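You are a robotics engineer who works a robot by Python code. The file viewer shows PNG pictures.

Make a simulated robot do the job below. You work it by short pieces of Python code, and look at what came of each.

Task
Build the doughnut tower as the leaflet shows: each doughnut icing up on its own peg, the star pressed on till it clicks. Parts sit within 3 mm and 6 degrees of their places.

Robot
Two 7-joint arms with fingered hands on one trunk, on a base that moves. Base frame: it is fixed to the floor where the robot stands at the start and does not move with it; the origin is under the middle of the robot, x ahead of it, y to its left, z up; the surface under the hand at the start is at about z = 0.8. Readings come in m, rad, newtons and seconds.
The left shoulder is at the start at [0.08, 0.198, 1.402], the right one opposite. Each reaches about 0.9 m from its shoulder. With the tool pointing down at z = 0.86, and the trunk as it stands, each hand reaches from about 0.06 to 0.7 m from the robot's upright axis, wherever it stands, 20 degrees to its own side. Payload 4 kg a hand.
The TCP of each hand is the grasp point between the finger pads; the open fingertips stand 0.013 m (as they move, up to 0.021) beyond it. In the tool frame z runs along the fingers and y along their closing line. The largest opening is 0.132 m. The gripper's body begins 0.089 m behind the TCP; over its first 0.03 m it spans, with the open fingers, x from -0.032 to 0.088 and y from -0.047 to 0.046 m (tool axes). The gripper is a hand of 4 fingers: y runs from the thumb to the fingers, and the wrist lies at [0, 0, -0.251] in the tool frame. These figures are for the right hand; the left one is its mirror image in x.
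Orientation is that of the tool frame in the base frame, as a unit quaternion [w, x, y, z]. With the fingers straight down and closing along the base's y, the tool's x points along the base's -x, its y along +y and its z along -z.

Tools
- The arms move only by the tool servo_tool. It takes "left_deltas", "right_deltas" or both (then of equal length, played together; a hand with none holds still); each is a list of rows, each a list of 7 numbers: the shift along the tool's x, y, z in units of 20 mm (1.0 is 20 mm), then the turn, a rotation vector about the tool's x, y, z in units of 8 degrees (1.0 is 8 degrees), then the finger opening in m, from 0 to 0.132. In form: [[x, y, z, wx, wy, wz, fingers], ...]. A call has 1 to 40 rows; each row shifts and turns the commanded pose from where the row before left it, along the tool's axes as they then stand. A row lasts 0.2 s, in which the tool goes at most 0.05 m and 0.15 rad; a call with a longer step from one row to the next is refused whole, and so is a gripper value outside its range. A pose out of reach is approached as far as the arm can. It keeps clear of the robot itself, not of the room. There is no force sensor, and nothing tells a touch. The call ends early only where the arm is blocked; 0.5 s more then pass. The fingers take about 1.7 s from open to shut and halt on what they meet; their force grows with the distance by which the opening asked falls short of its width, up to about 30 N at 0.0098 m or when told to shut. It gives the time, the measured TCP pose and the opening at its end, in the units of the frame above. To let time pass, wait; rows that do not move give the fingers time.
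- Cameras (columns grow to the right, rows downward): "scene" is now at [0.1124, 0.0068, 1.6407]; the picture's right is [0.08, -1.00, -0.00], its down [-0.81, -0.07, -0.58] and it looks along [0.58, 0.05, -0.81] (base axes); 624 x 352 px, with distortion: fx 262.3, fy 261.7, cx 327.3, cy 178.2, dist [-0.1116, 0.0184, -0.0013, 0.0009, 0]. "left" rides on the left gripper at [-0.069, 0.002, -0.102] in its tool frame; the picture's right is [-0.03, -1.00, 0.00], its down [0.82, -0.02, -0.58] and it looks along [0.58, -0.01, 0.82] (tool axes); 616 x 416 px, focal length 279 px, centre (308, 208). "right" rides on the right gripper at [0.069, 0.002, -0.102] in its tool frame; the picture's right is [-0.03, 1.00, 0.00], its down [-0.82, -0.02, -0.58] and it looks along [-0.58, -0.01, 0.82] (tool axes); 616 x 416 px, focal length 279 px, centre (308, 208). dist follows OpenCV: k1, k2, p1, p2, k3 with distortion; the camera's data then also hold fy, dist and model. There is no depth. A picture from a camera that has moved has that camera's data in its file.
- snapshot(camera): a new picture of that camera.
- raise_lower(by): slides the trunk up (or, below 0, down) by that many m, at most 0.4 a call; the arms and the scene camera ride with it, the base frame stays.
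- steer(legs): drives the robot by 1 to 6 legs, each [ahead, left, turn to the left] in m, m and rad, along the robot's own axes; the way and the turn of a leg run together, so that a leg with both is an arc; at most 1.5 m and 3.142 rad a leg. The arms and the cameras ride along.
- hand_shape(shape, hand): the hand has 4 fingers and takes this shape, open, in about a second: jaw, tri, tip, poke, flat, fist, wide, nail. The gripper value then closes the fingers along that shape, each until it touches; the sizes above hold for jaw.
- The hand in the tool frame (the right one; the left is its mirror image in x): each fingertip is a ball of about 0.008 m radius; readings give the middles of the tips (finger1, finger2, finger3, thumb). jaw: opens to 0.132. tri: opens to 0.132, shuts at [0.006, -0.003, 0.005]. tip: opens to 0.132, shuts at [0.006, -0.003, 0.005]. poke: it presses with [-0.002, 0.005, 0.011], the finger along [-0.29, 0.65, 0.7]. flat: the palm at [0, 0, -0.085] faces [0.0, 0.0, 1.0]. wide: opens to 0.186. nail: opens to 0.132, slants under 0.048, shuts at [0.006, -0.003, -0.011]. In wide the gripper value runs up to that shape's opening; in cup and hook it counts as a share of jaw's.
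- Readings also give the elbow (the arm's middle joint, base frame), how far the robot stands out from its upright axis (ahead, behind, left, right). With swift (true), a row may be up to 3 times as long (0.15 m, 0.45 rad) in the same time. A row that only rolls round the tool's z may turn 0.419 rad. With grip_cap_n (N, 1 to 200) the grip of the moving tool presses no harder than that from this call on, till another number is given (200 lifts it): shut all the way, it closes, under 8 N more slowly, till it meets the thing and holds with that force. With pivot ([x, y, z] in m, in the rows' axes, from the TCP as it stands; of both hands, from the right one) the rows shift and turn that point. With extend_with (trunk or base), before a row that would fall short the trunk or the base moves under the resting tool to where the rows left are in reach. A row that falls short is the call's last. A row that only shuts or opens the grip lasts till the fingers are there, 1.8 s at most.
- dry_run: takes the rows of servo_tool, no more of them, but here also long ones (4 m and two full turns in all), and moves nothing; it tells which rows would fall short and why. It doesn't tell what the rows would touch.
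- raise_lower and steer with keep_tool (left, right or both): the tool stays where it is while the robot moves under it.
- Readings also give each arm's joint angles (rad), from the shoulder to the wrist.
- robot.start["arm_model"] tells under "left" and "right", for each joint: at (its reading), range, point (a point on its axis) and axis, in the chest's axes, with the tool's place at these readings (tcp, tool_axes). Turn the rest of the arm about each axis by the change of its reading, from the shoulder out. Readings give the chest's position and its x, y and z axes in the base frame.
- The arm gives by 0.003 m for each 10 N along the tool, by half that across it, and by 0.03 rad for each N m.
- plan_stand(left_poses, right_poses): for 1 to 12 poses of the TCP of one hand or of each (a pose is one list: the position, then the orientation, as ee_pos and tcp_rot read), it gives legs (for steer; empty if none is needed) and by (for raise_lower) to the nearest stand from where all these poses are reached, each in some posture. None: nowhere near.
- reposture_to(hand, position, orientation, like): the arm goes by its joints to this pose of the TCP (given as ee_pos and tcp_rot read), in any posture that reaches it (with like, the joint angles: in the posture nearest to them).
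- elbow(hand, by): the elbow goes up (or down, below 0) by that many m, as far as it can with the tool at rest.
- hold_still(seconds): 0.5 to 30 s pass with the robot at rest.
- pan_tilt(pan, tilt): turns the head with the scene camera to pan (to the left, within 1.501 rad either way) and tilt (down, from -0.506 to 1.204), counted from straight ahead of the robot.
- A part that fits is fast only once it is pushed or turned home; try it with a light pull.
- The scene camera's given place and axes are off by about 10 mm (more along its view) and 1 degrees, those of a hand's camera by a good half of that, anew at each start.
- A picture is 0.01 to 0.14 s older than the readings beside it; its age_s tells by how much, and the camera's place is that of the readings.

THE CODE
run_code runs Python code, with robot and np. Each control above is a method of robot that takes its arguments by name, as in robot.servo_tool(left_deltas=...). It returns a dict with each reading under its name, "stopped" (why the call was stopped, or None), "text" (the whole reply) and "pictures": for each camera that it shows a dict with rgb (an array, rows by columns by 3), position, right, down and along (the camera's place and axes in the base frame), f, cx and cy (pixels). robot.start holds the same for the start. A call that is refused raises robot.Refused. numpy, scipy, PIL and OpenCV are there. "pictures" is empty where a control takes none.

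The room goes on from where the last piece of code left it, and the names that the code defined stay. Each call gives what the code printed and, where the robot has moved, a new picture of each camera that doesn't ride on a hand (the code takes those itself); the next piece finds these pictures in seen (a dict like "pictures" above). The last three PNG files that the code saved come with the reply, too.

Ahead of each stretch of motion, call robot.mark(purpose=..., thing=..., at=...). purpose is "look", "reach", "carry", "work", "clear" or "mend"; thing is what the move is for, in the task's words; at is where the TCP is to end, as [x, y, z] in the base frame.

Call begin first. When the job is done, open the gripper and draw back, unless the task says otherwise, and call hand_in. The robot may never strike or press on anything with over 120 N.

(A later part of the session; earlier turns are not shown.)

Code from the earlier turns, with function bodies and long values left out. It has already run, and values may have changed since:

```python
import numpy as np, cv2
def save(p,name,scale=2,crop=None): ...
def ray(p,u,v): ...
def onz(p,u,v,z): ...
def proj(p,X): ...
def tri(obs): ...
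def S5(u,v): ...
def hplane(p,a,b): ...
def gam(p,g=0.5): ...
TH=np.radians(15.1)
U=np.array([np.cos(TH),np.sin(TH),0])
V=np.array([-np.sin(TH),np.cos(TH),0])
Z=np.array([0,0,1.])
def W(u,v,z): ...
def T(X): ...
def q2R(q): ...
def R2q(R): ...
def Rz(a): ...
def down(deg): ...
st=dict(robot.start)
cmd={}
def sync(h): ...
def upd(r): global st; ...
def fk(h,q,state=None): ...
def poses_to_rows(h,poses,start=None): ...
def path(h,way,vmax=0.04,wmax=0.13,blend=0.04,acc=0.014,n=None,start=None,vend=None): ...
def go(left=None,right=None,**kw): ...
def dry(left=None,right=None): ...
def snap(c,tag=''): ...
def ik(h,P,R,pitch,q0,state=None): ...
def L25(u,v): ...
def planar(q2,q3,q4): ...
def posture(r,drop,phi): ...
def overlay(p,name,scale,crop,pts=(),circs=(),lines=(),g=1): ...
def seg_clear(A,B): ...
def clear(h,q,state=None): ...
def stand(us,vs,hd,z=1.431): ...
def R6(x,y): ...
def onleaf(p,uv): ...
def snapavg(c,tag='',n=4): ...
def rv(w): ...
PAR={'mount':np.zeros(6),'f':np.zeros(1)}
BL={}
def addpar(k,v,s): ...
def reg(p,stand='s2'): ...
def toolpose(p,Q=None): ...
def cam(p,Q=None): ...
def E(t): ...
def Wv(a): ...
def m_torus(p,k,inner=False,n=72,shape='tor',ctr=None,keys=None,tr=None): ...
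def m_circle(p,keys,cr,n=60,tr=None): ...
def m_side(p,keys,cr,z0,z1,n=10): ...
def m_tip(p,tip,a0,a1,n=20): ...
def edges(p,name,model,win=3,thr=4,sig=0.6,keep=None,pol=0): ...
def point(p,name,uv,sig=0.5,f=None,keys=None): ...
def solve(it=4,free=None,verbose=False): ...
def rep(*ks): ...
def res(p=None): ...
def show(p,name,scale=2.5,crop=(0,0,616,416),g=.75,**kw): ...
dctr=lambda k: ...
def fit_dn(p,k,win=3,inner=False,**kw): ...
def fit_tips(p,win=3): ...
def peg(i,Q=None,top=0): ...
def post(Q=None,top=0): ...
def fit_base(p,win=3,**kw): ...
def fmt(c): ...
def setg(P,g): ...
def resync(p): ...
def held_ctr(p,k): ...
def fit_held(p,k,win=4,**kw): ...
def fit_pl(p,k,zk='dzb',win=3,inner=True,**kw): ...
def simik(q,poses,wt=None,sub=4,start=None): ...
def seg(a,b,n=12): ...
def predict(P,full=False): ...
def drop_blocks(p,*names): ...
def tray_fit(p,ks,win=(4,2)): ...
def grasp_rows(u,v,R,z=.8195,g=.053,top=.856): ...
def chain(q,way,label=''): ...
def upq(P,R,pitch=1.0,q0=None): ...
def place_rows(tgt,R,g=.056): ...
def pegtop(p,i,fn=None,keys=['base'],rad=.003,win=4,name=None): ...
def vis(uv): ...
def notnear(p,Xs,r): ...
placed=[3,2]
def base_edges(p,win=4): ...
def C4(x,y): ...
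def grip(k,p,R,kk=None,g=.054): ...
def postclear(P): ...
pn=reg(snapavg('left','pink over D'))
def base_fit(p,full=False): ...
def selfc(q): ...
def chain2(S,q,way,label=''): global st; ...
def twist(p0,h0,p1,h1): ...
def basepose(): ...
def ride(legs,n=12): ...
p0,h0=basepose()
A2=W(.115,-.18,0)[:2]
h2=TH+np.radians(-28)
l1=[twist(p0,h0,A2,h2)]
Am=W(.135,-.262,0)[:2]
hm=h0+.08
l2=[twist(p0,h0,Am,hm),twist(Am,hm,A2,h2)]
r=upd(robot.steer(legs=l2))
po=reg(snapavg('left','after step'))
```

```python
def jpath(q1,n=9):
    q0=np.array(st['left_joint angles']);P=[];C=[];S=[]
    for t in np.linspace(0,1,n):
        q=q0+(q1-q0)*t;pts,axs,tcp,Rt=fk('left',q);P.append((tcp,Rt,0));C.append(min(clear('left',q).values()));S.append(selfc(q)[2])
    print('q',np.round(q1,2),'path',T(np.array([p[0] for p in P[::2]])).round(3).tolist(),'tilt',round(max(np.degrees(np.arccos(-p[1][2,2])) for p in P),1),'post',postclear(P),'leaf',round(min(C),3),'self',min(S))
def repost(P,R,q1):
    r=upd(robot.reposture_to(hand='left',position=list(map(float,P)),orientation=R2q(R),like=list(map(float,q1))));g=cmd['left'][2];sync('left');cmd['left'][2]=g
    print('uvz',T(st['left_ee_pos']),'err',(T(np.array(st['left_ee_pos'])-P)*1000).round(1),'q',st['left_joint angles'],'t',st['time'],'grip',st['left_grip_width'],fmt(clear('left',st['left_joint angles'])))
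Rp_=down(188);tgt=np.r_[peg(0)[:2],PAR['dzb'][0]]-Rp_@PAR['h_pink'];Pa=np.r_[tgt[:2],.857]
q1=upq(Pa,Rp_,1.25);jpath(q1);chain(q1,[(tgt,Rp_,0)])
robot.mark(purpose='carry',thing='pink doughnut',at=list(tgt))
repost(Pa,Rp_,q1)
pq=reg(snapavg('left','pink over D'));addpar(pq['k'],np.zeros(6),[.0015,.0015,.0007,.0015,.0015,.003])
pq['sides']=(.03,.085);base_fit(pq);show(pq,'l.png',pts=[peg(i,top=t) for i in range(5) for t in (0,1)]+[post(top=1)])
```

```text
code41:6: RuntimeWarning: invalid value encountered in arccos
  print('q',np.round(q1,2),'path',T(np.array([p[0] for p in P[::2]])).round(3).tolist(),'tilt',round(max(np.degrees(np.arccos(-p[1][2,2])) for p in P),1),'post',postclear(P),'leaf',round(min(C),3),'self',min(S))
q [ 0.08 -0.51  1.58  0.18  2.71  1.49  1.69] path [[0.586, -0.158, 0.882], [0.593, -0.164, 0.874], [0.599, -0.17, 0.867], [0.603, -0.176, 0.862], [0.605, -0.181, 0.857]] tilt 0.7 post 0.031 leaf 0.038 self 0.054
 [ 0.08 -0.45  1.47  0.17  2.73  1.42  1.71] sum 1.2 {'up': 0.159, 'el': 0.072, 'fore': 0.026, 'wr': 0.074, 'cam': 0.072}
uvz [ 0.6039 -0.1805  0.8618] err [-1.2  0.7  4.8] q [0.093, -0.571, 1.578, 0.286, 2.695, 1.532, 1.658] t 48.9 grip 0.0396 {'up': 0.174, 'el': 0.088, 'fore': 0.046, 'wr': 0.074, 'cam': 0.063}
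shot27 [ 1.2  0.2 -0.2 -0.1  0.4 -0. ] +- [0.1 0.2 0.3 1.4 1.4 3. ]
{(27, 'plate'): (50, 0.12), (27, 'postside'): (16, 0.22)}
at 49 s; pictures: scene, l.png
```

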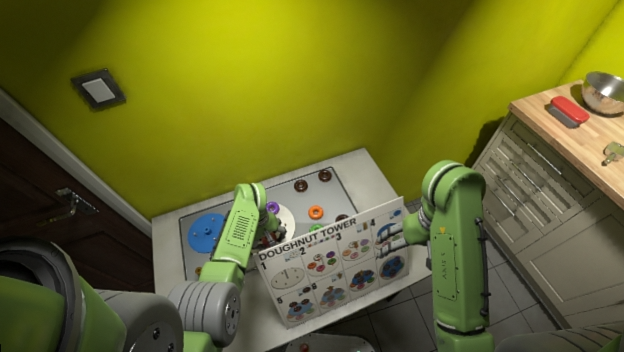

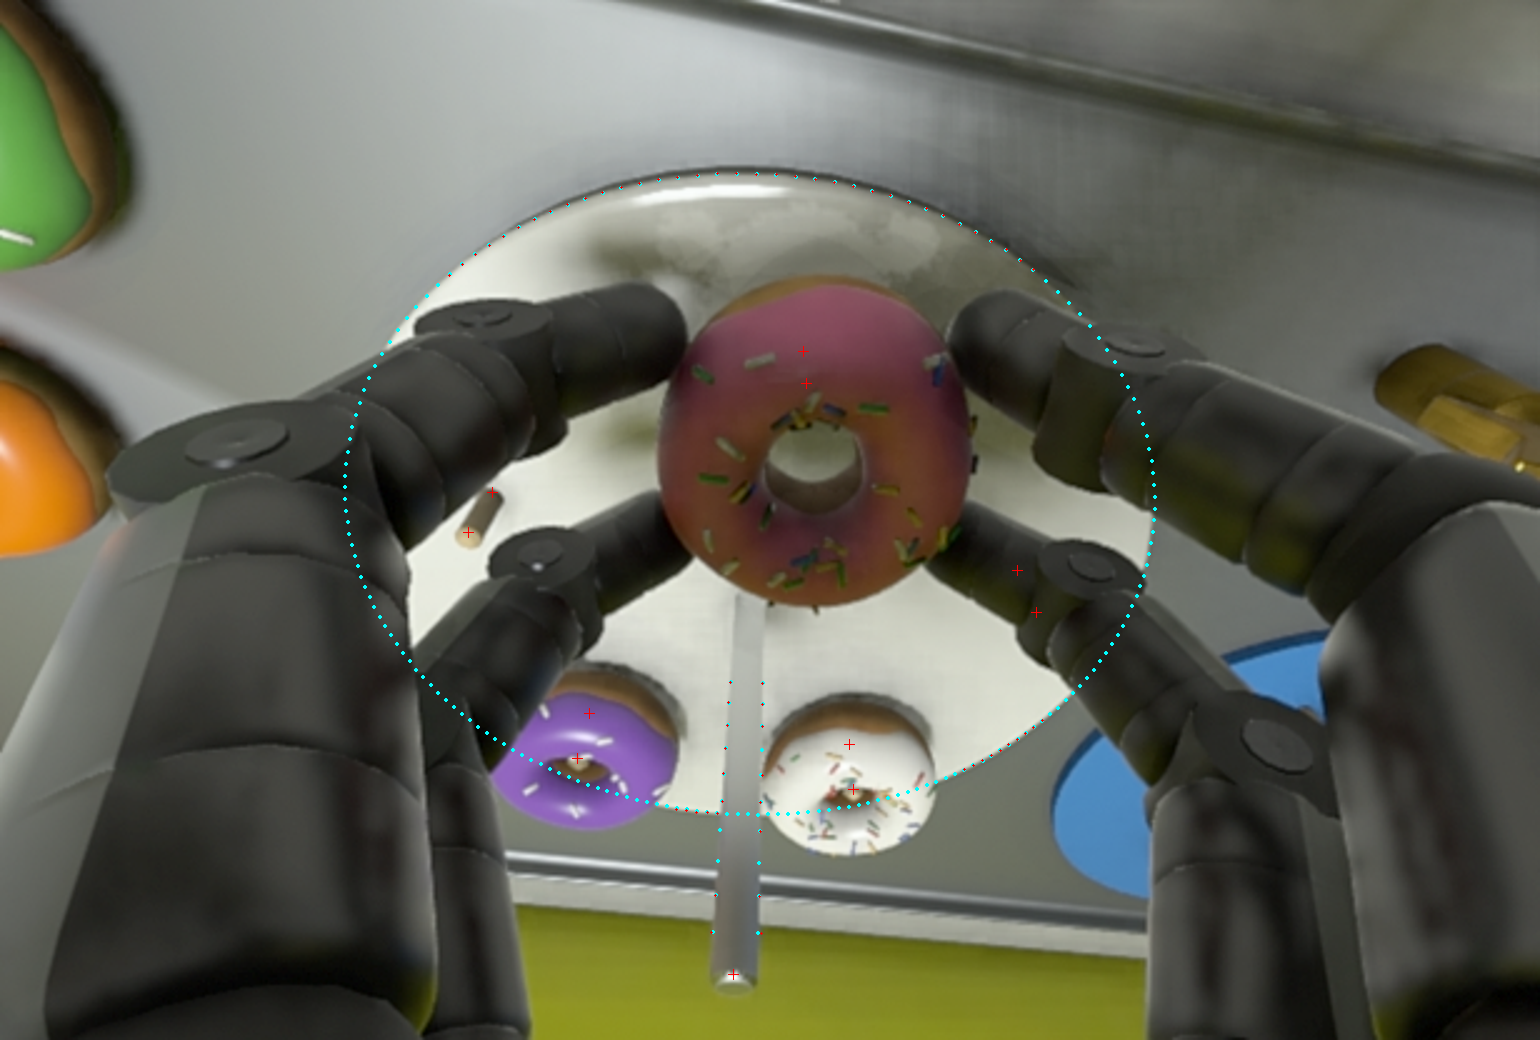

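```python
for i,uv in ((1,(467,540)),(2,(578,763)),(3,(854,795))): point(pq,'peg%d'%i,L25(*uv),.7,f=lambda Q,i=i:peg(i,Q,1),keys=['base'])
point(pq,'posttop',L25(734,983),.7,f=lambda Q:post(Q,1),keys=['base'])
base_fit(pq,full=True);rep('base','mount')
addpar('h_pink2',PAR['h_pink'],[.003,.003,.0003])
for w in (4,3):
    edges(pq,'h_pink2',m_torus(pq,'h_pink2',ctr=held_ctr(pq,'h_pink2'),keys=['h_pink2'],shape='torh'),w,sig=1.2,keep=lambda uv:abs(uv[:,0]-325)<40);edges(pq,'h_pink2_in',m_torus(pq,'h_pink2',True,24,ctr=held_ctr(pq,'h_pink2'),keys=['h_pink2'],shape='torh'),w,sig=1.2);solve(2,free=['h_pink2'])
rep('h_pink2');drop_blocks(pq,'h_pink2','h_pink2_in')
resync(pq);tgt=np.r_[peg(0)[:2],PAR['dzb'][0]-.0005]-Rp_@PAR['h_pink2'];print(T(cmd['left'][0]),T(tgt))
P=place_rows(tgt,Rp_);predict(P)
r=go(left=P);print(st['left_fingertips'],fmt(clear('left',st['left_joint angles'])))
def check_placed(name,i,sides=None):
    p=reg(snapavg('left',name+' released'));addpar(p['k'],np.zeros(6),[.0015,.0015,.0007,.0015,.0015,.003]);placed.append(i)
    if sides: p['sides']=sides
    base_fit(p);addpar(name+'2',T(peg(i))[:2],.01)
    for w in (5,3): fit_pl(p,name+'2',win=w,inner=False);solve(3,free=[name+'2'])
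    print('offset mm',((PAR[name+'2']-T(peg(i))[:2])*1000).round(1))
    show(p,'l.png',pts=[peg(i,top=t) for i in range(5) for t in (0,1)]+[post(top=1)]);return p
pr_=check_placed('pink',0,(.03,.07))
```

```text
shot27 [ 1.   0.2 -0.5  0.5  0.4 -0.7] +- [0.4 0.4 0.4 1.3 1.4 2.7]
{(27, 'plate'): (50, 0.18), (27, 'postside'): (16, 0.17), (27, 'peg1'): (1, 0.55), (27, 'peg2'): (1, 0.16), (27, 'peg3'): (1, 0.46), (27, 'posttop'): (1, 0.11)}
base [ 675.4 -181.9  814.8  103.3   70.  3133.1   17.3    3.    92.4    3.9] +- [0.3 0.3 0.6 0.3 0.3 3.1 0.5 2.  0.4 0.1]
mount [12.5  5.9  9.  -3.7 -1.1 -2.5] +- [0.2 0.2 0.4 1.3 1.4 1. ]
h_pink2 [ 0.1 -0.3  4. ] +- [0.2 0.2 0.2]
[ 0.6049 -0.1809  0.8616] [ 0.6054 -0.1816  0.8298]
pred q [ 0.09 -0.48  1.45  0.26  2.72  1.46  1.69] sum 1.23 min clear {'up': 0.157, 'el': 0.069, 'fore': 0.024, 'wr': 0.075, 'cam': 0.065}
left uvz [ 0.6066 -0.181   0.8306] err mm [1.2 0.7 0.8] deg [-0.11  0.12 -0.03] grip 0.0558 q [0.093, -0.49, 1.447, 0.288, 2.716, 1.477, 1.681] elbow [ 0.3493 -0.074   1.2156] t 52.1
[[-0.0186, 0.0348, 0.0054], [0.0185, 0.036, 0.0052], [0.0181, -0.0344, 0.0051], [-0.0194, -0.0364, 0.0044]] {'up': 0.154, 'el': 0.066, 'fore': 0.021, 'wr': 0.076, 'cam': 0.08}
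shot28 [ 0.9 -0.7 -0.8 -0.2  0.7 -0.3] +- [0.1 0.2 0.3 1.4 1.4 3. ]
{(28, 'plate'): (45, 0.11), (28, 'postside'): (17, 0.25)}
offset mm [1.4 0.1]
at 52 s; pictures: scene, l.png
```

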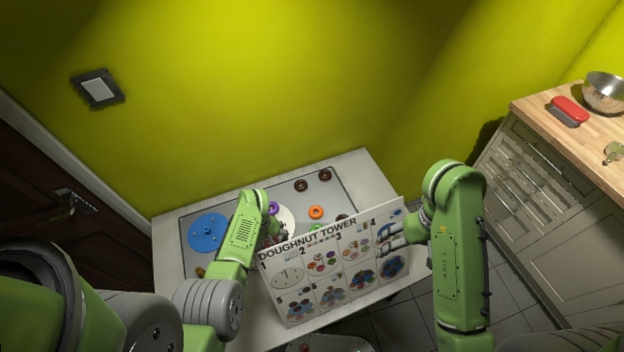

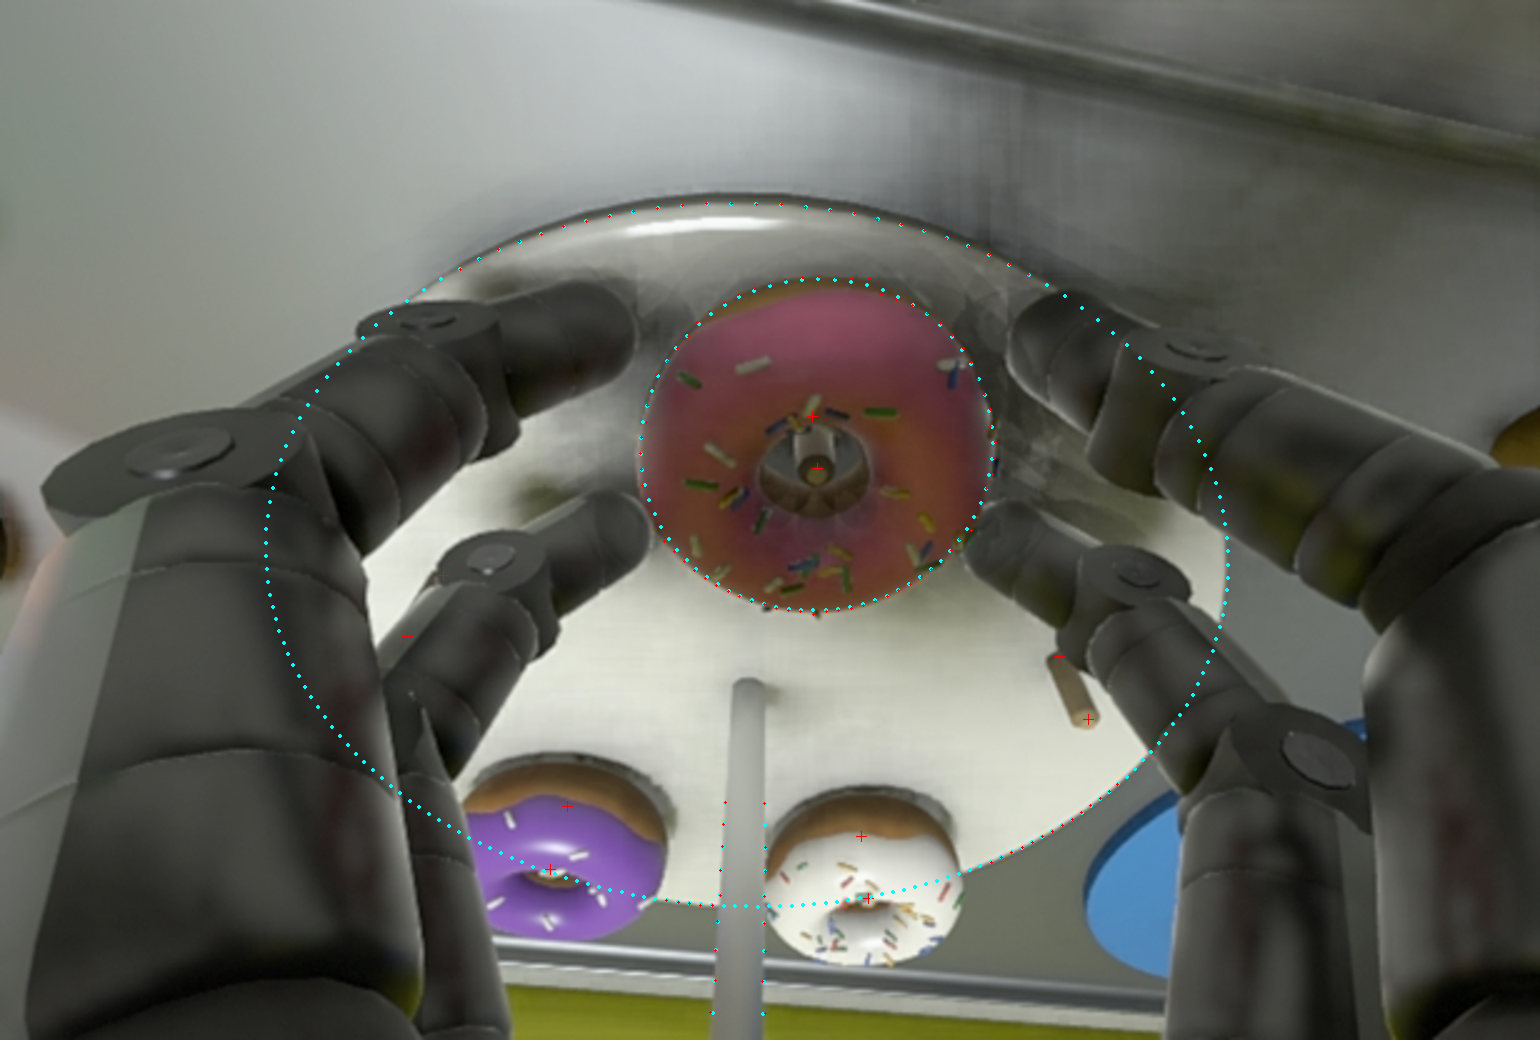

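```python
resync(pr_);cmd['left'][2]=.056
g0=cmd['left'][0];u,v=PAR['green'];Rg=down(183)
P=path('left',[(g0+Z*.046,Rp_,.056),(W(u+.004,v,.876),Rg,.054),(W(u,v,.862),Rg,.054)],vmax=.04,acc=.009,blend=.025);print(len(P),postclear(P));predict(P)
q=simik(st['left_joint angles'],P,start=tuple(cmd['left'][:2]))[-1];chain(q,[(W(u,v,.8195),Rg,0)])
robot.mark(purpose='reach',thing='green doughnut',at=list(W(u,v,.8195)))
r=go(left=P)
def above(k,others=()):
    p=reg(snapavg('left','above '+k));addpar(p['k'],np.zeros(6),[.001,.001,.0007,.0015,.0015,.002])
    kk=k+'_n';addpar(kk,PAR[k],.005)
    for w in (6,3,2): fit_dn(p,kk,w);solve(2,free=[kk])
    print('shift mm',((PAR[kk]-PAR[k])*1000).round(1));res(p);show(p,'l.png',circs=[(dctr(o)(PAR),.0277) for o in others]);return p
ps1=above('green',['orange','brown3'])
resync(ps1);predict(grasp_rows(*PAR['green_n'],Rg))
```

```text
10 0.03
pred q [-0.28 -0.14  1.27  0.2   2.67  1.58  1.93] sum 1.32 min clear {'up': 0.131, 'el': 0.065, 'fore': 0.027, 'wr': 0.056, 'cam': 0.044}
 [-0.28 -0.05  1.09  0.19  2.72  1.46  1.98] sum 1.23 {'up': 0.113, 'el': 0.042, 'fore': 0.014, 'wr': 0.055, 'cam': 0.052}
left uvz [ 0.5869 -0.3441  0.8604] err mm [ 0.5 -1.2 -1.6] deg [0.13 0.1  0.2 ] grip 0.0542 q [-0.281, -0.141, 1.192, 0.312, 2.651, 1.634, 1.911] elbow [ 0.3741 -0.1425  1.2141] t 54.7
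shift mm [-0.5 -0.8]
{(29, 'green_n'): (71, 0.53)}
pred q [-0.28 -0.06  1.03  0.29  2.7   1.5   1.96] sum 1.27 min clear {'up': 0.107, 'el': 0.036, 'fore': 0.009, 'wr': 0.055, 'cam': 0.049}
at 55 s; pictures: scene, l.png
```

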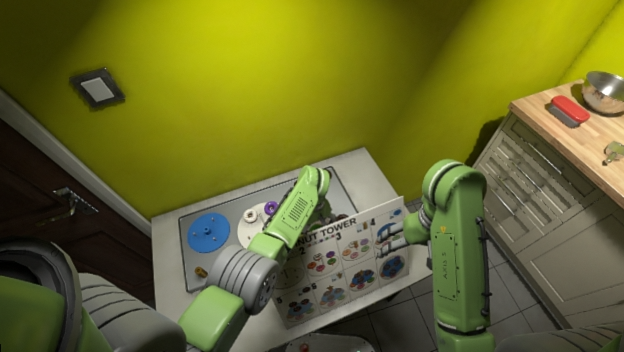

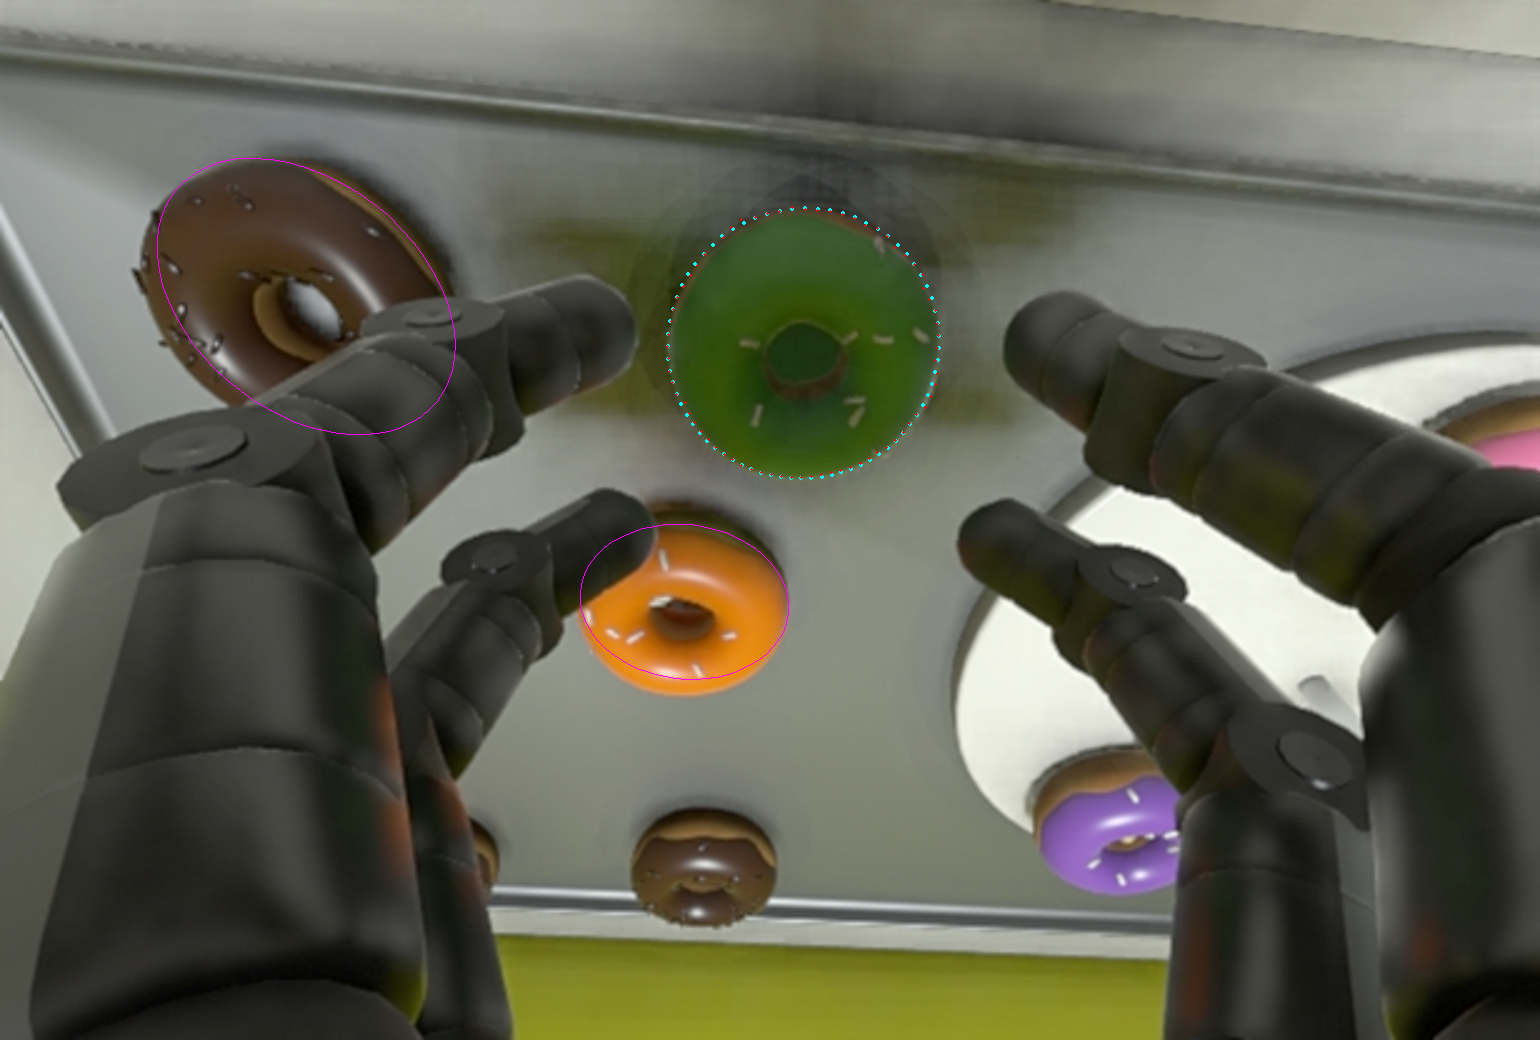

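```python
def lean(deg,R): return rv(V*np.radians(deg))@R   # wrist moves toward +u
u,v=PAR['green_n']
for d in (0,4,6,8):
    R=lean(d,Rg);print(d,T(-R[:,2]).round(3),end=' ');chain(st['left_joint angles'],[(W(u,v,.8205),R,0)])
q=upq(cmd['left'][0],Rg);print(q.round(2));q[3]+=0
for d in (0,4): chain(q,[(W(u,v,.8205),lean(d,Rg),0)])
```

```text
0 [0. 0. 1.]  [-0.28 -0.06  1.03  0.29  2.7   1.51  1.96] sum 1.27 {'up': 0.107, 'el': 0.037, 'fore': 0.01, 'wr': 0.055, 'cam': 0.052}
4 [ 0.07  -0.     0.998]  [-0.26  0.02  0.98  0.24  2.74  1.55  1.9 ] sum 1.25 {'up': 0.103, 'el': 0.034, 'fore': 0.018, 'wr': 0.059, 'cam': 0.053}
6 [0.105 0.    0.995]  [-0.24  0.07  0.95  0.22  2.75  1.57  1.87] sum 1.24 {'up': 0.101, 'el': 0.033, 'fore': 0.022, 'wr': 0.061, 'cam': 0.054}
8 [ 0.139 -0.     0.99 ]  [-0.23  0.11  0.92  0.2   2.76  1.59  1.85] sum 1.23 {'up': 0.1, 'el': 0.033, 'fore': 0.026, 'wr': 0.063, 'cam': 0.054}
[-0.28 -0.11  1.34  0.03  2.71  1.5   1.96]
 [-0.28 -0.03  1.16  0.04  2.75  1.39  2.  ] sum 1.18 {'up': 0.124, 'el': 0.051, 'fore': 0.02, 'wr': 0.055, 'cam': 0.052}
 [-0.26  0.05  1.08  0.03  2.78  1.45  1.93] sum 1.17 {'up': 0.118, 'el': 0.047, 'fore': 0.028, 'wr': 0.059, 'cam': 0.053}
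at 55 s; pictures: none, as the robot has not moved
```

```python
def grip(k,p,R,kk=None,g=.054,z=.8195):
    resync(p);u,v=PAR[kk or k];c=W(u,v,z-.003)-R[:,2]*.003;u,v,z=T(c)
    P=grasp_rows(u,v,R,z=z,g=g,top=min(.85,cmd['left'][0][2]-.012));predict(P)
    go(left=P,grip_cap_n=3);print(st['left_fingertips'],fmt(clear('left',st['left_joint angles'])))
    q=reg(snapavg('left','grip '+k));hk='h_'+k
    addpar(hk,[0,0,toolpose(q)[0][2]-PAR['dz'][0]],[.003,.003,.001])
    for w in (5,3): fit_held(q,hk,w);solve(3,free=[hk])
    rep(hk);res(q);show(q,'l.png',3,(150,50,500,300));return q
Rgl=lean(5,Rg)
pt=grip('green',ps1,Rgl,'green_n',z=.8205)
```

```text
pred q [-0.25  0.04  0.97  0.23  2.74  1.56  1.88] sum 1.25 min clear {'up': 0.102, 'el': 0.033, 'fore': 0.02, 'wr': 0.062, 'cam': 0.051}
left uvz [ 0.5855 -0.3443  0.8213] err mm [-0.6 -0.6  0.8] deg [ 0.07  0.06 -0.03] grip 0.0397 q [-0.25, 0.037, 0.942, 0.284, 2.73, 1.585, 1.878] elbow [ 0.3985 -0.1533  1.2001] t 57.0
[[-0.0181, 0.0277, 0.0049], [0.0183, 0.0294, 0.0059], [0.018, -0.03, 0.0052], [-0.0195, -0.0267, 0.005]] {'up': 0.099, 'el': 0.031, 'fore': 0.017, 'wr': 0.074, 'cam': 0.071}
h_green [0.2 0.2 4.9] +- [0.2 0.1 0.2]
{(30, 'h_green'): (71, 0.5), (30, 'h_green_in'): (24, 0.73)}
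at 57 s; pictures: scene, l.png
```

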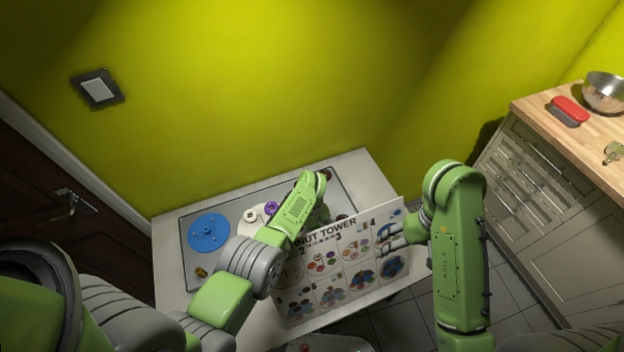

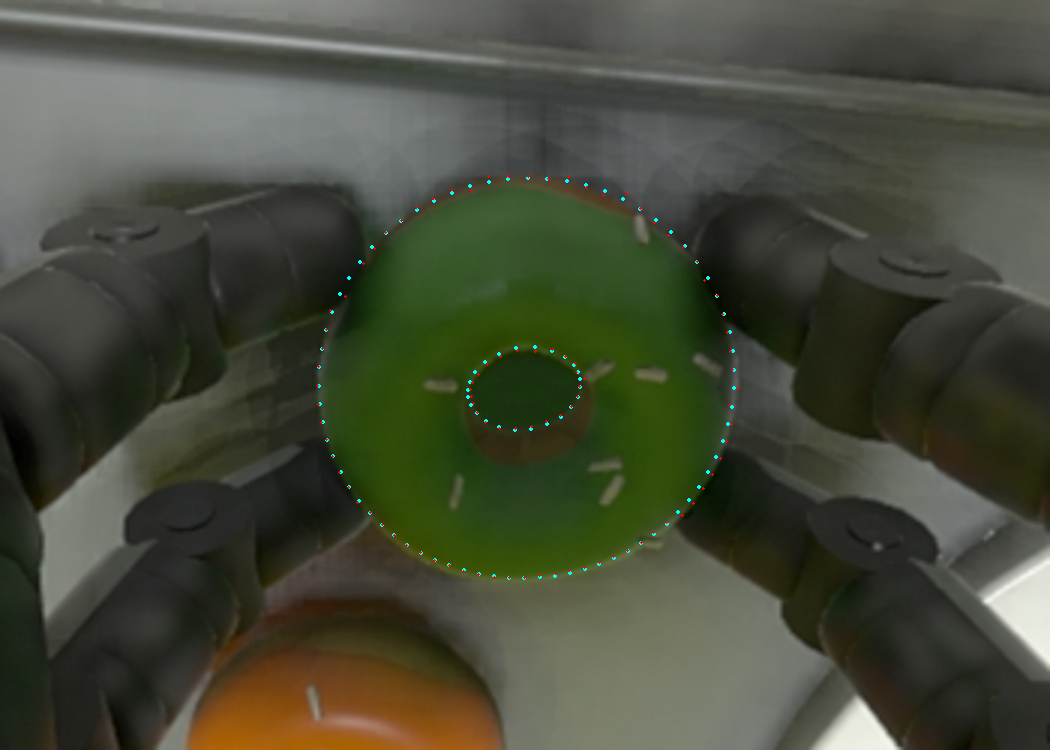

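```python
Rp_=Rz(np.radians(48))@Rgl
tgt=np.r_[peg(1)[:2],PAR['dzb'][0]-.0005]-Rp_@PAR['h_green'];g0=cmd['left'][0]
robot.mark(purpose='carry',thing='green doughnut',at=list(tgt))
P=path('left',[(g0+Z*.05,Rz(np.radians(6))@Rgl,0),(np.r_[tgt[:2],.874],Rp_,0),(np.r_[tgt[:2],.857],Rp_,0)],vmax=.035,acc=.008,blend=.025);print(len(P),postclear(P));predict(P)
r=go(left=P)
def over(name,hk,sides=None):
    p=reg(snapavg('left',name+' over peg'));addpar(p['k'],np.zeros(6),[.0015,.0015,.0007,.0015,.0015,.003])
    if sides: p['sides']=sides
    base_fit(p)
    k=hk+'2';addpar(k,PAR[hk],[.003,.003,.0003])
    for w in (4,3):
        edges(p,k,m_torus(p,k,ctr=held_ctr(p,k),keys=[k],shape='torh'),w,sig=1.2,keep=lambda uv:abs(uv[:,0]-325)<40);edges(p,k+'_in',m_torus(p,k,True,24,ctr=held_ctr(p,k),keys=[k],shape='torh'),w,sig=1.2);solve(2,free=[k])
    rep(k);show(p,'l.png',pts=[peg(i,top=t) for i in range(5) for t in (0,1)]+[post(top=1)]);drop_blocks(p,k,k+'_in');return p
pu=over('green','h_green',(.03,.085))
```

```text
11 0.026
pred q [ 0.04 -0.13  1.1   0.41  2.71  1.69  2.38] sum 1.39 min clear {'up': 0.102, 'el': 0.034, 'fore': 0.022, 'wr': 0.072, 'cam': 0.052}
left uvz [ 0.6527 -0.2477  0.8592] err mm [-0.5  0.3  2.2] deg [ 0.08 -0.3   0.05] grip 0.0384 q [0.038, -0.127, 1.068, 0.468, 2.698, 1.716, 2.379] elbow [ 0.3987 -0.1018  1.1953] t 59.6
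shot31 [ 0.5  0.5 -0.8 -1.   1.1 -0.1] +- [0.2 0.1 0.3 1.3 1.2 3. ]
{(31, 'plate'): (65, 0.19), (31, 'postside'): (18, 0.36)}
h_green2 [ 0.5 -0.1  4.9] +- [0.2 0.2 0.2]
at 60 s; pictures: scene, l.png
```

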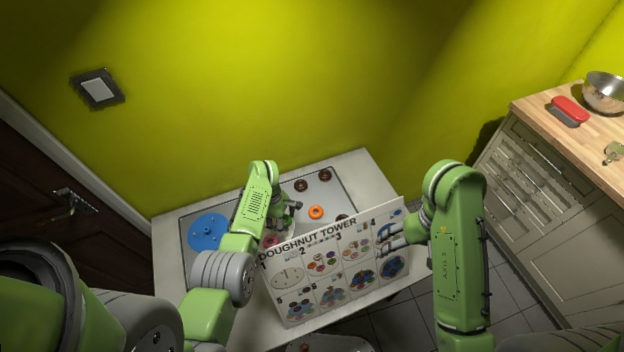

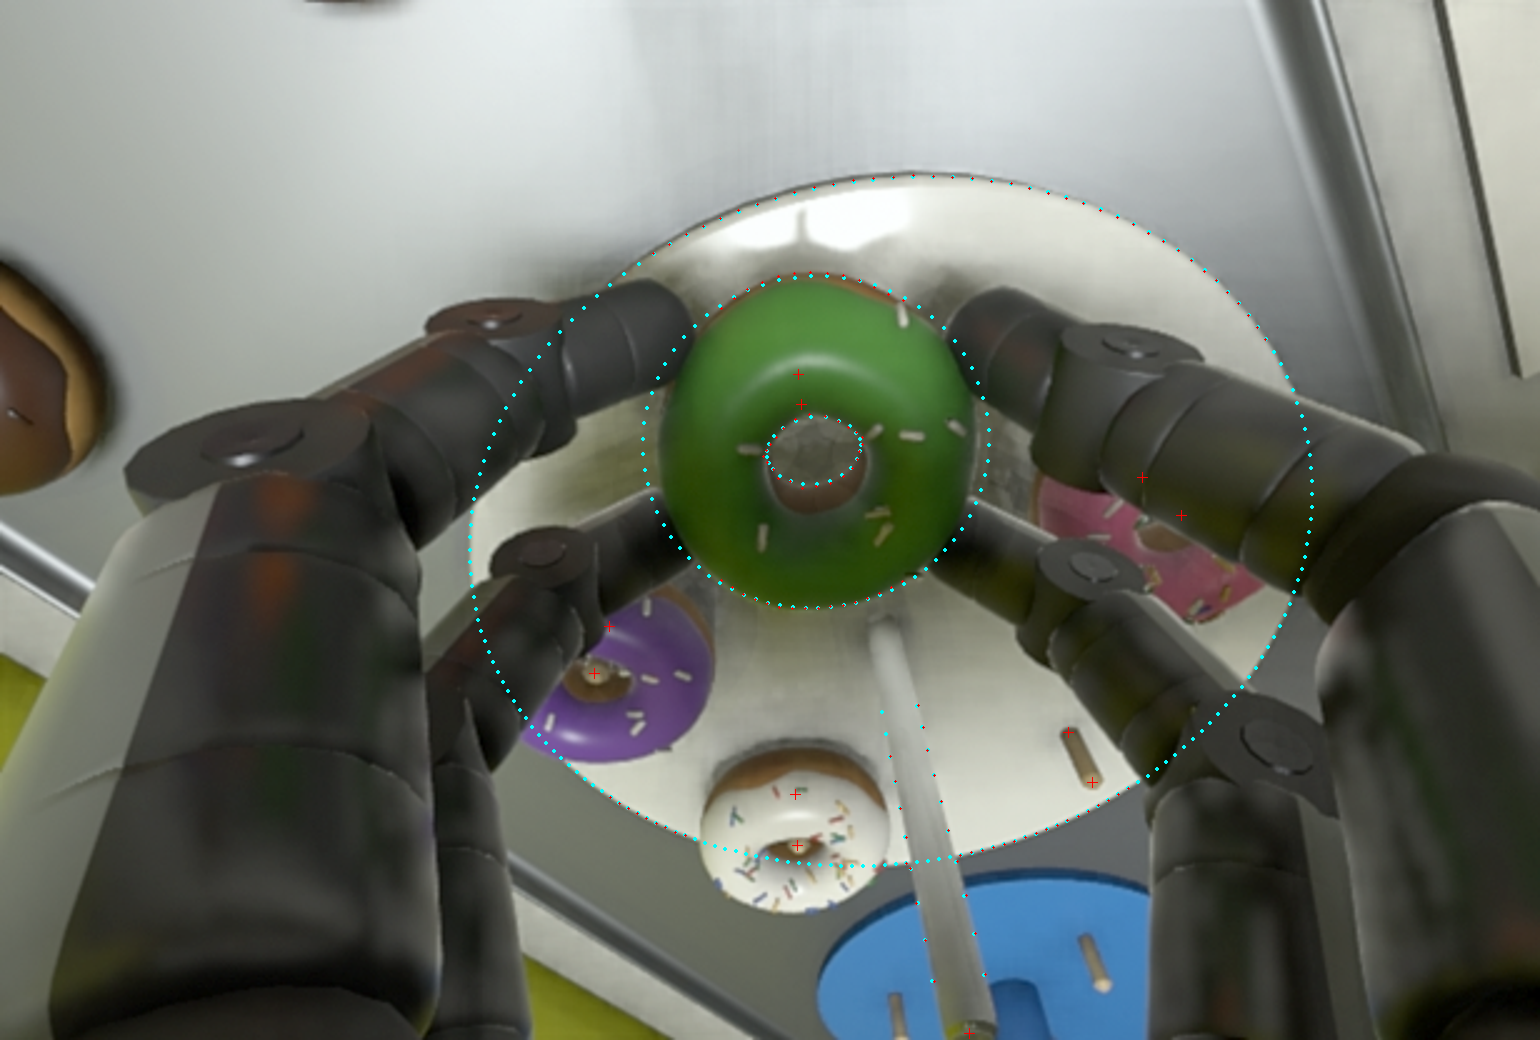

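```python
def radial(X):
    s=fk('left',st['left_joint angles'])[0][1];d=np.r_[(X-s)[:2],0];return d/np.linalg.norm(d)
resync(pu);tgt=np.r_[peg(1)[:2],PAR['dzb'][0]-.0005]-Rp_@PAR['h_green2'];tgt=tgt-.0006*radial(tgt);print(T(cmd['left'][0]),T(tgt))
P=place_rows(tgt,Rp_);predict(P)
r=go(left=P);print(fmt(clear('left',st['left_joint angles'])))
pv=check_placed('green',1,(.03,.06))
```

```text
[ 0.6525 -0.2474  0.8576] [ 0.6527 -0.2481  0.8308]
pred q [ 0.04 -0.06  0.96  0.44  2.74  1.63  2.41] sum 1.34 min clear {'up': 0.091, 'el': 0.023, 'fore': 0.027, 'wr': 0.134, 'cam': 0.135}
left uvz [ 0.6542 -0.2489  0.8324] err mm [ 1.5 -0.8  1.6] deg [-0.35 -0.08  0.05] grip 0.0579 q [0.04, -0.068, 0.965, 0.45, 2.74, 1.634, 2.403] elbow [ 0.4068 -0.1034  1.1853] t 62.1
{'up': 0.092, 'el': 0.022, 'fore': 0.026, 'wr': 0.134, 'cam': 0.145}
shot32 [-0.5  0.4  0.2 -0.6  0.8  0.2] +- [0.2 0.1 0.2 1.3 1.2 3. ]
{(32, 'plate'): (54, 0.16), (32, 'postside'): (20, 0.22)}
offset mm [-0.4  0.6]
at 62 s; pictures: scene, l.png
```

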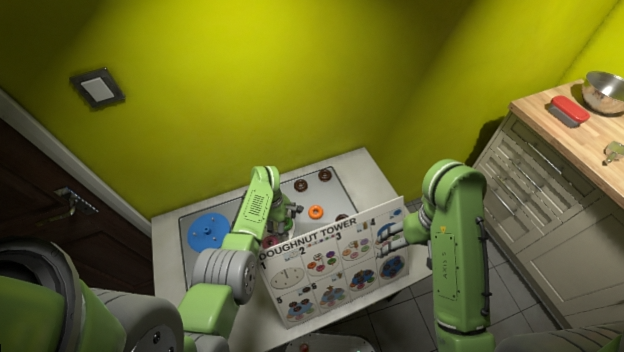

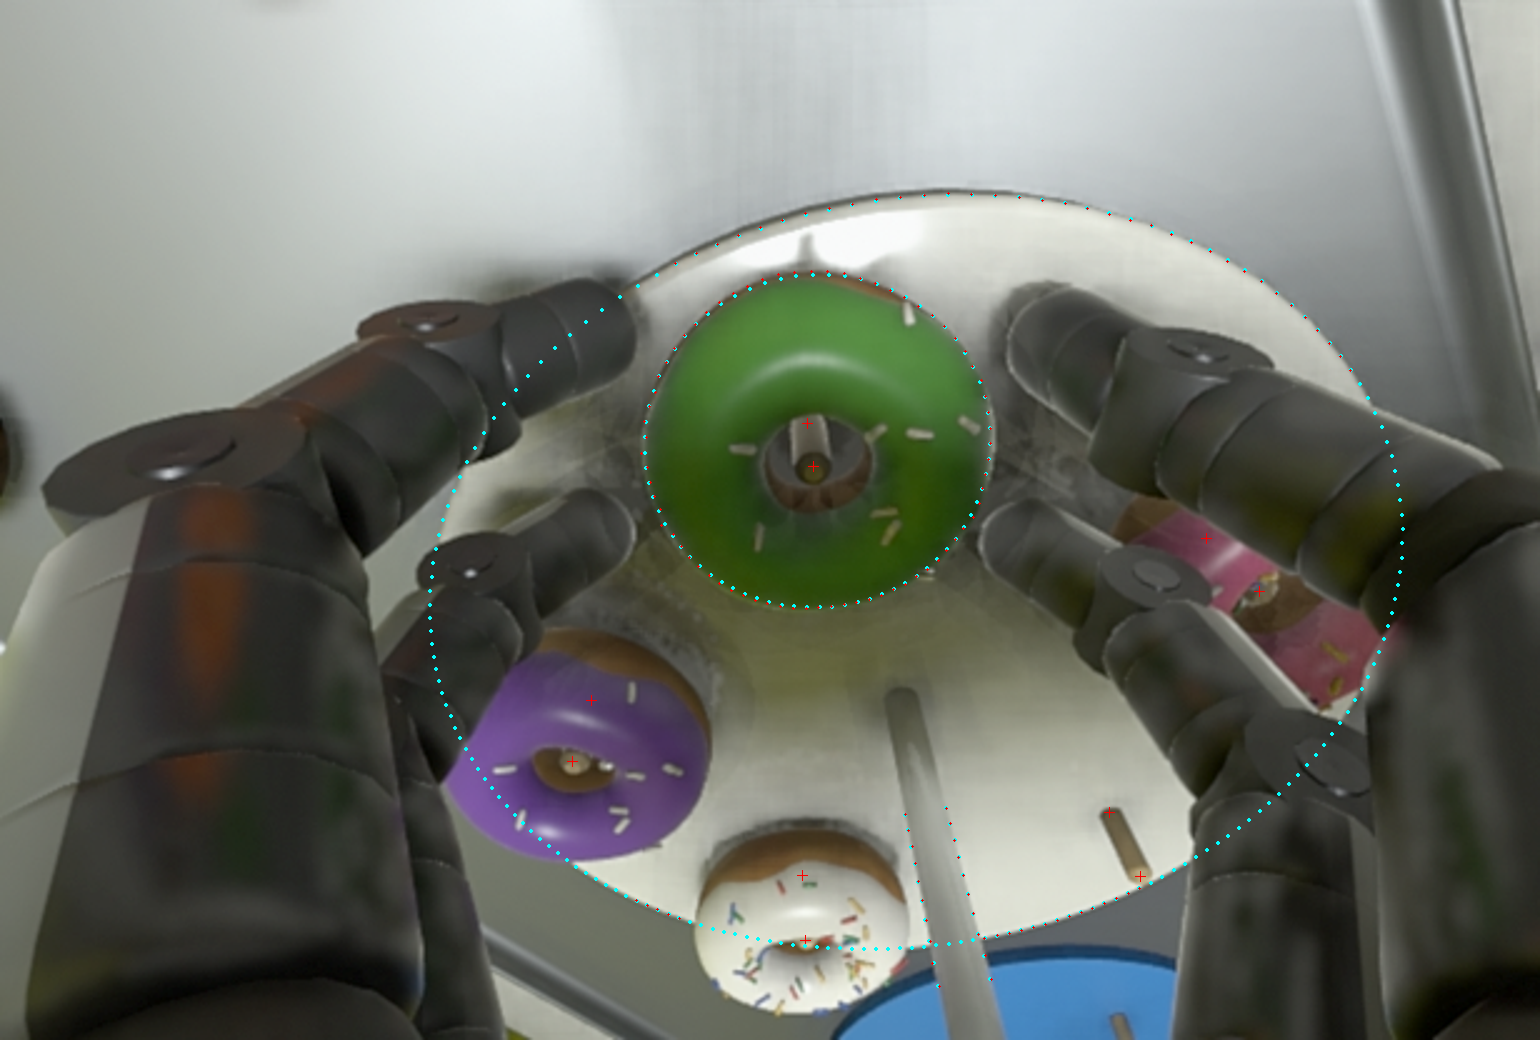

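```python
resync(pv);cmd['left'][2]=.056
g0=cmd['left'][0];u,v=PAR['orange'];Rg=down(170)
P=path('left',[(g0+Z*.045,Rp_,.056),(W(u,v,.876),down(175),.055),(W(u,v,.862),Rg,.055)],vmax=.04,wmax=.14,acc=.01,blend=.025);print(len(P),postclear(P));predict(P)
q=simik(st['left_joint angles'],P,start=tuple(cmd['left'][:2]))[-1];chain(q,[(W(u,v,.8195),Rg,0)])
robot.mark(purpose='reach',thing='orange doughnut',at=list(W(u,v,.8195)))
assert postclear(P)>.015
r=go(left=P)
pw=above('orange',['brown3','brown2b'])
resync(pw);predict(grasp_rows(*PAR['orange_n'],Rg))
```

```text
12 0.026
pred q [-0.21  0.29  0.8   0.23  2.68  1.58  1.64] sum 1.32 min clear {'up': 0.095, 'el': 0.027, 'fore': 0.031, 'wr': 0.128, 'cam': 0.103}
 [-0.21  0.43  0.56  0.21  2.74  1.42  1.69] sum 1.2 {'up': 0.096, 'el': 0.044, 'fore': 0.048, 'wr': 0.128, 'cam': 0.116}
left uvz [ 0.6596 -0.3677  0.8596] err mm [ 0.1 -0.7 -2.4] deg [ 0.3   0.29 -0.17] grip 0.0558 q [-0.215, 0.297, 0.77, 0.264, 2.665, 1.593, 1.628] elbow [ 0.4397 -0.1835  1.2177] t 64.9
shift mm [-0.7 -1.1]
{(33, 'orange_n'): (72, 0.49)}
pred q [-0.21  0.41  0.56  0.25  2.73  1.44  1.69] sum 1.22 min clear {'up': 0.091, 'el': 0.04, 'fore': 0.044, 'wr': 0.128, 'cam': 0.114}
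at 65 s; pictures: scene, l.png
```

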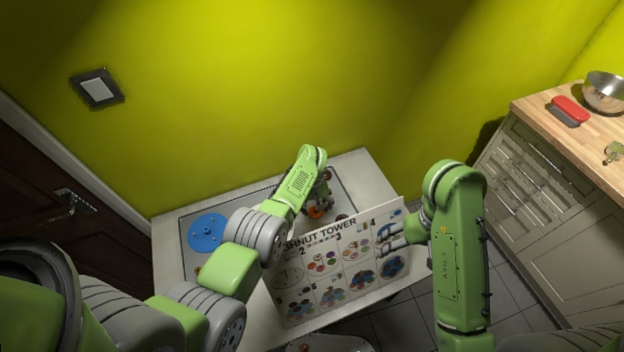

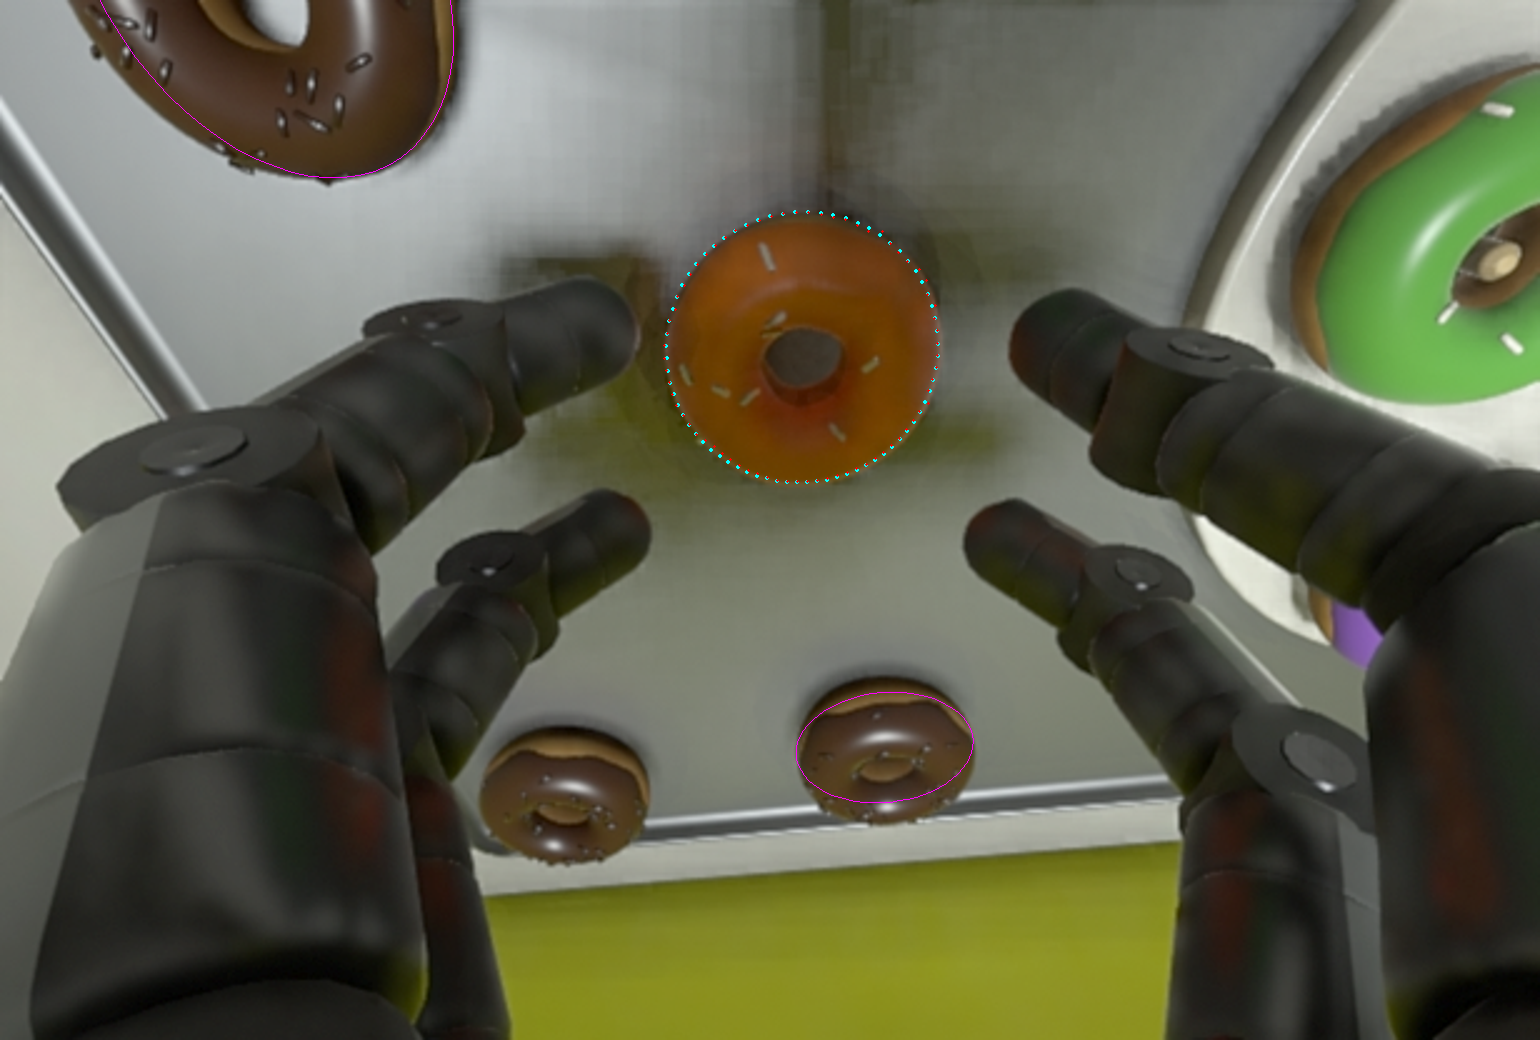

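```python
px=grip('orange',pw,Rg,'orange_n',g=.055)
Rp_=down(115)
tgt=np.r_[peg(4)[:2],PAR['dzb'][0]-.0005]-Rp_@PAR['h_orange'];g0=cmd['left'][0]
P=path('left',[(g0+Z*.04,Rg,0),(W(.655,-.29,.948),down(152),0),(W(.654,-.11,.948),Rp_,0),(np.r_[tgt[:2],.858],Rp_,0)],vmax=.04,wmax=.14,acc=.009,blend=.025);print(len(P),postclear(P));predict(P)
print([ (T(p[0]).round(3).tolist()) for p in P])
print(min((selfc(x) for x in simik(st['left_joint angles'],P,start=tuple(cmd['left'][:2]))),key=lambda a:a[2]))
```

```text
pred q [-0.21  0.41  0.56  0.25  2.73  1.44  1.69] sum 1.22 min clear {'up': 0.091, 'el': 0.04, 'fore': 0.044, 'wr': 0.128, 'cam': 0.114}
left uvz [ 0.6588 -0.3686  0.8198] err mm [ 0.  -0.4  0.3] deg [-0.25 -0.06  0.06] grip 0.0394 q [-0.215, 0.398, 0.565, 0.262, 2.73, 1.445, 1.684] elbow [ 0.449  -0.1886  1.2115] t 67.7
[[-0.0182, 0.027, 0.006], [0.0182, 0.0263, 0.0049], [0.0181, -0.0269, 0.0052], [-0.0187, -0.0268, 0.0042]] {'up': 0.09, 'el': 0.038, 'fore': 0.042, 'wr': 0.126, 'cam': 0.13}
h_orange [ 0.3 -0.5  3.8] +- [0.1 0.1 0.2]
{(34, 'h_orange'): (72, 0.48), (34, 'h_orange_in'): (24, 0.71)}
15 0.031
pred q [ 0.3  -0.41  1.38  0.4   2.66  1.62  0.14] sum 1.36 min clear {'up': 0.092, 'el': 0.041, 'fore': 0.045, 'wr': 0.122, 'cam': 0.081}
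[[0.659, -0.368, 0.828], [0.659, -0.368, 0.845], [0.658, -0.36, 0.867], [0.657, -0.339, 0.893], [0.656, -0.314, 0.921], [0.655, -0.287, 0.944], [0.655, -0.252, 0.948], [0.655, -0.215, 0.948], [0.654, -0.178, 0.948], [0.654, -0.141, 0.948], [0.654, -0.114, 0.939], [0.654, -0.112, 0.909], [0.654, -0.114, 0.883], [0.654, -0.115, 0.866], [0.654, -0.115, 0.858]]
[-0.004  0.171  0.049]
at 68 s; pictures: scene, l.png
```

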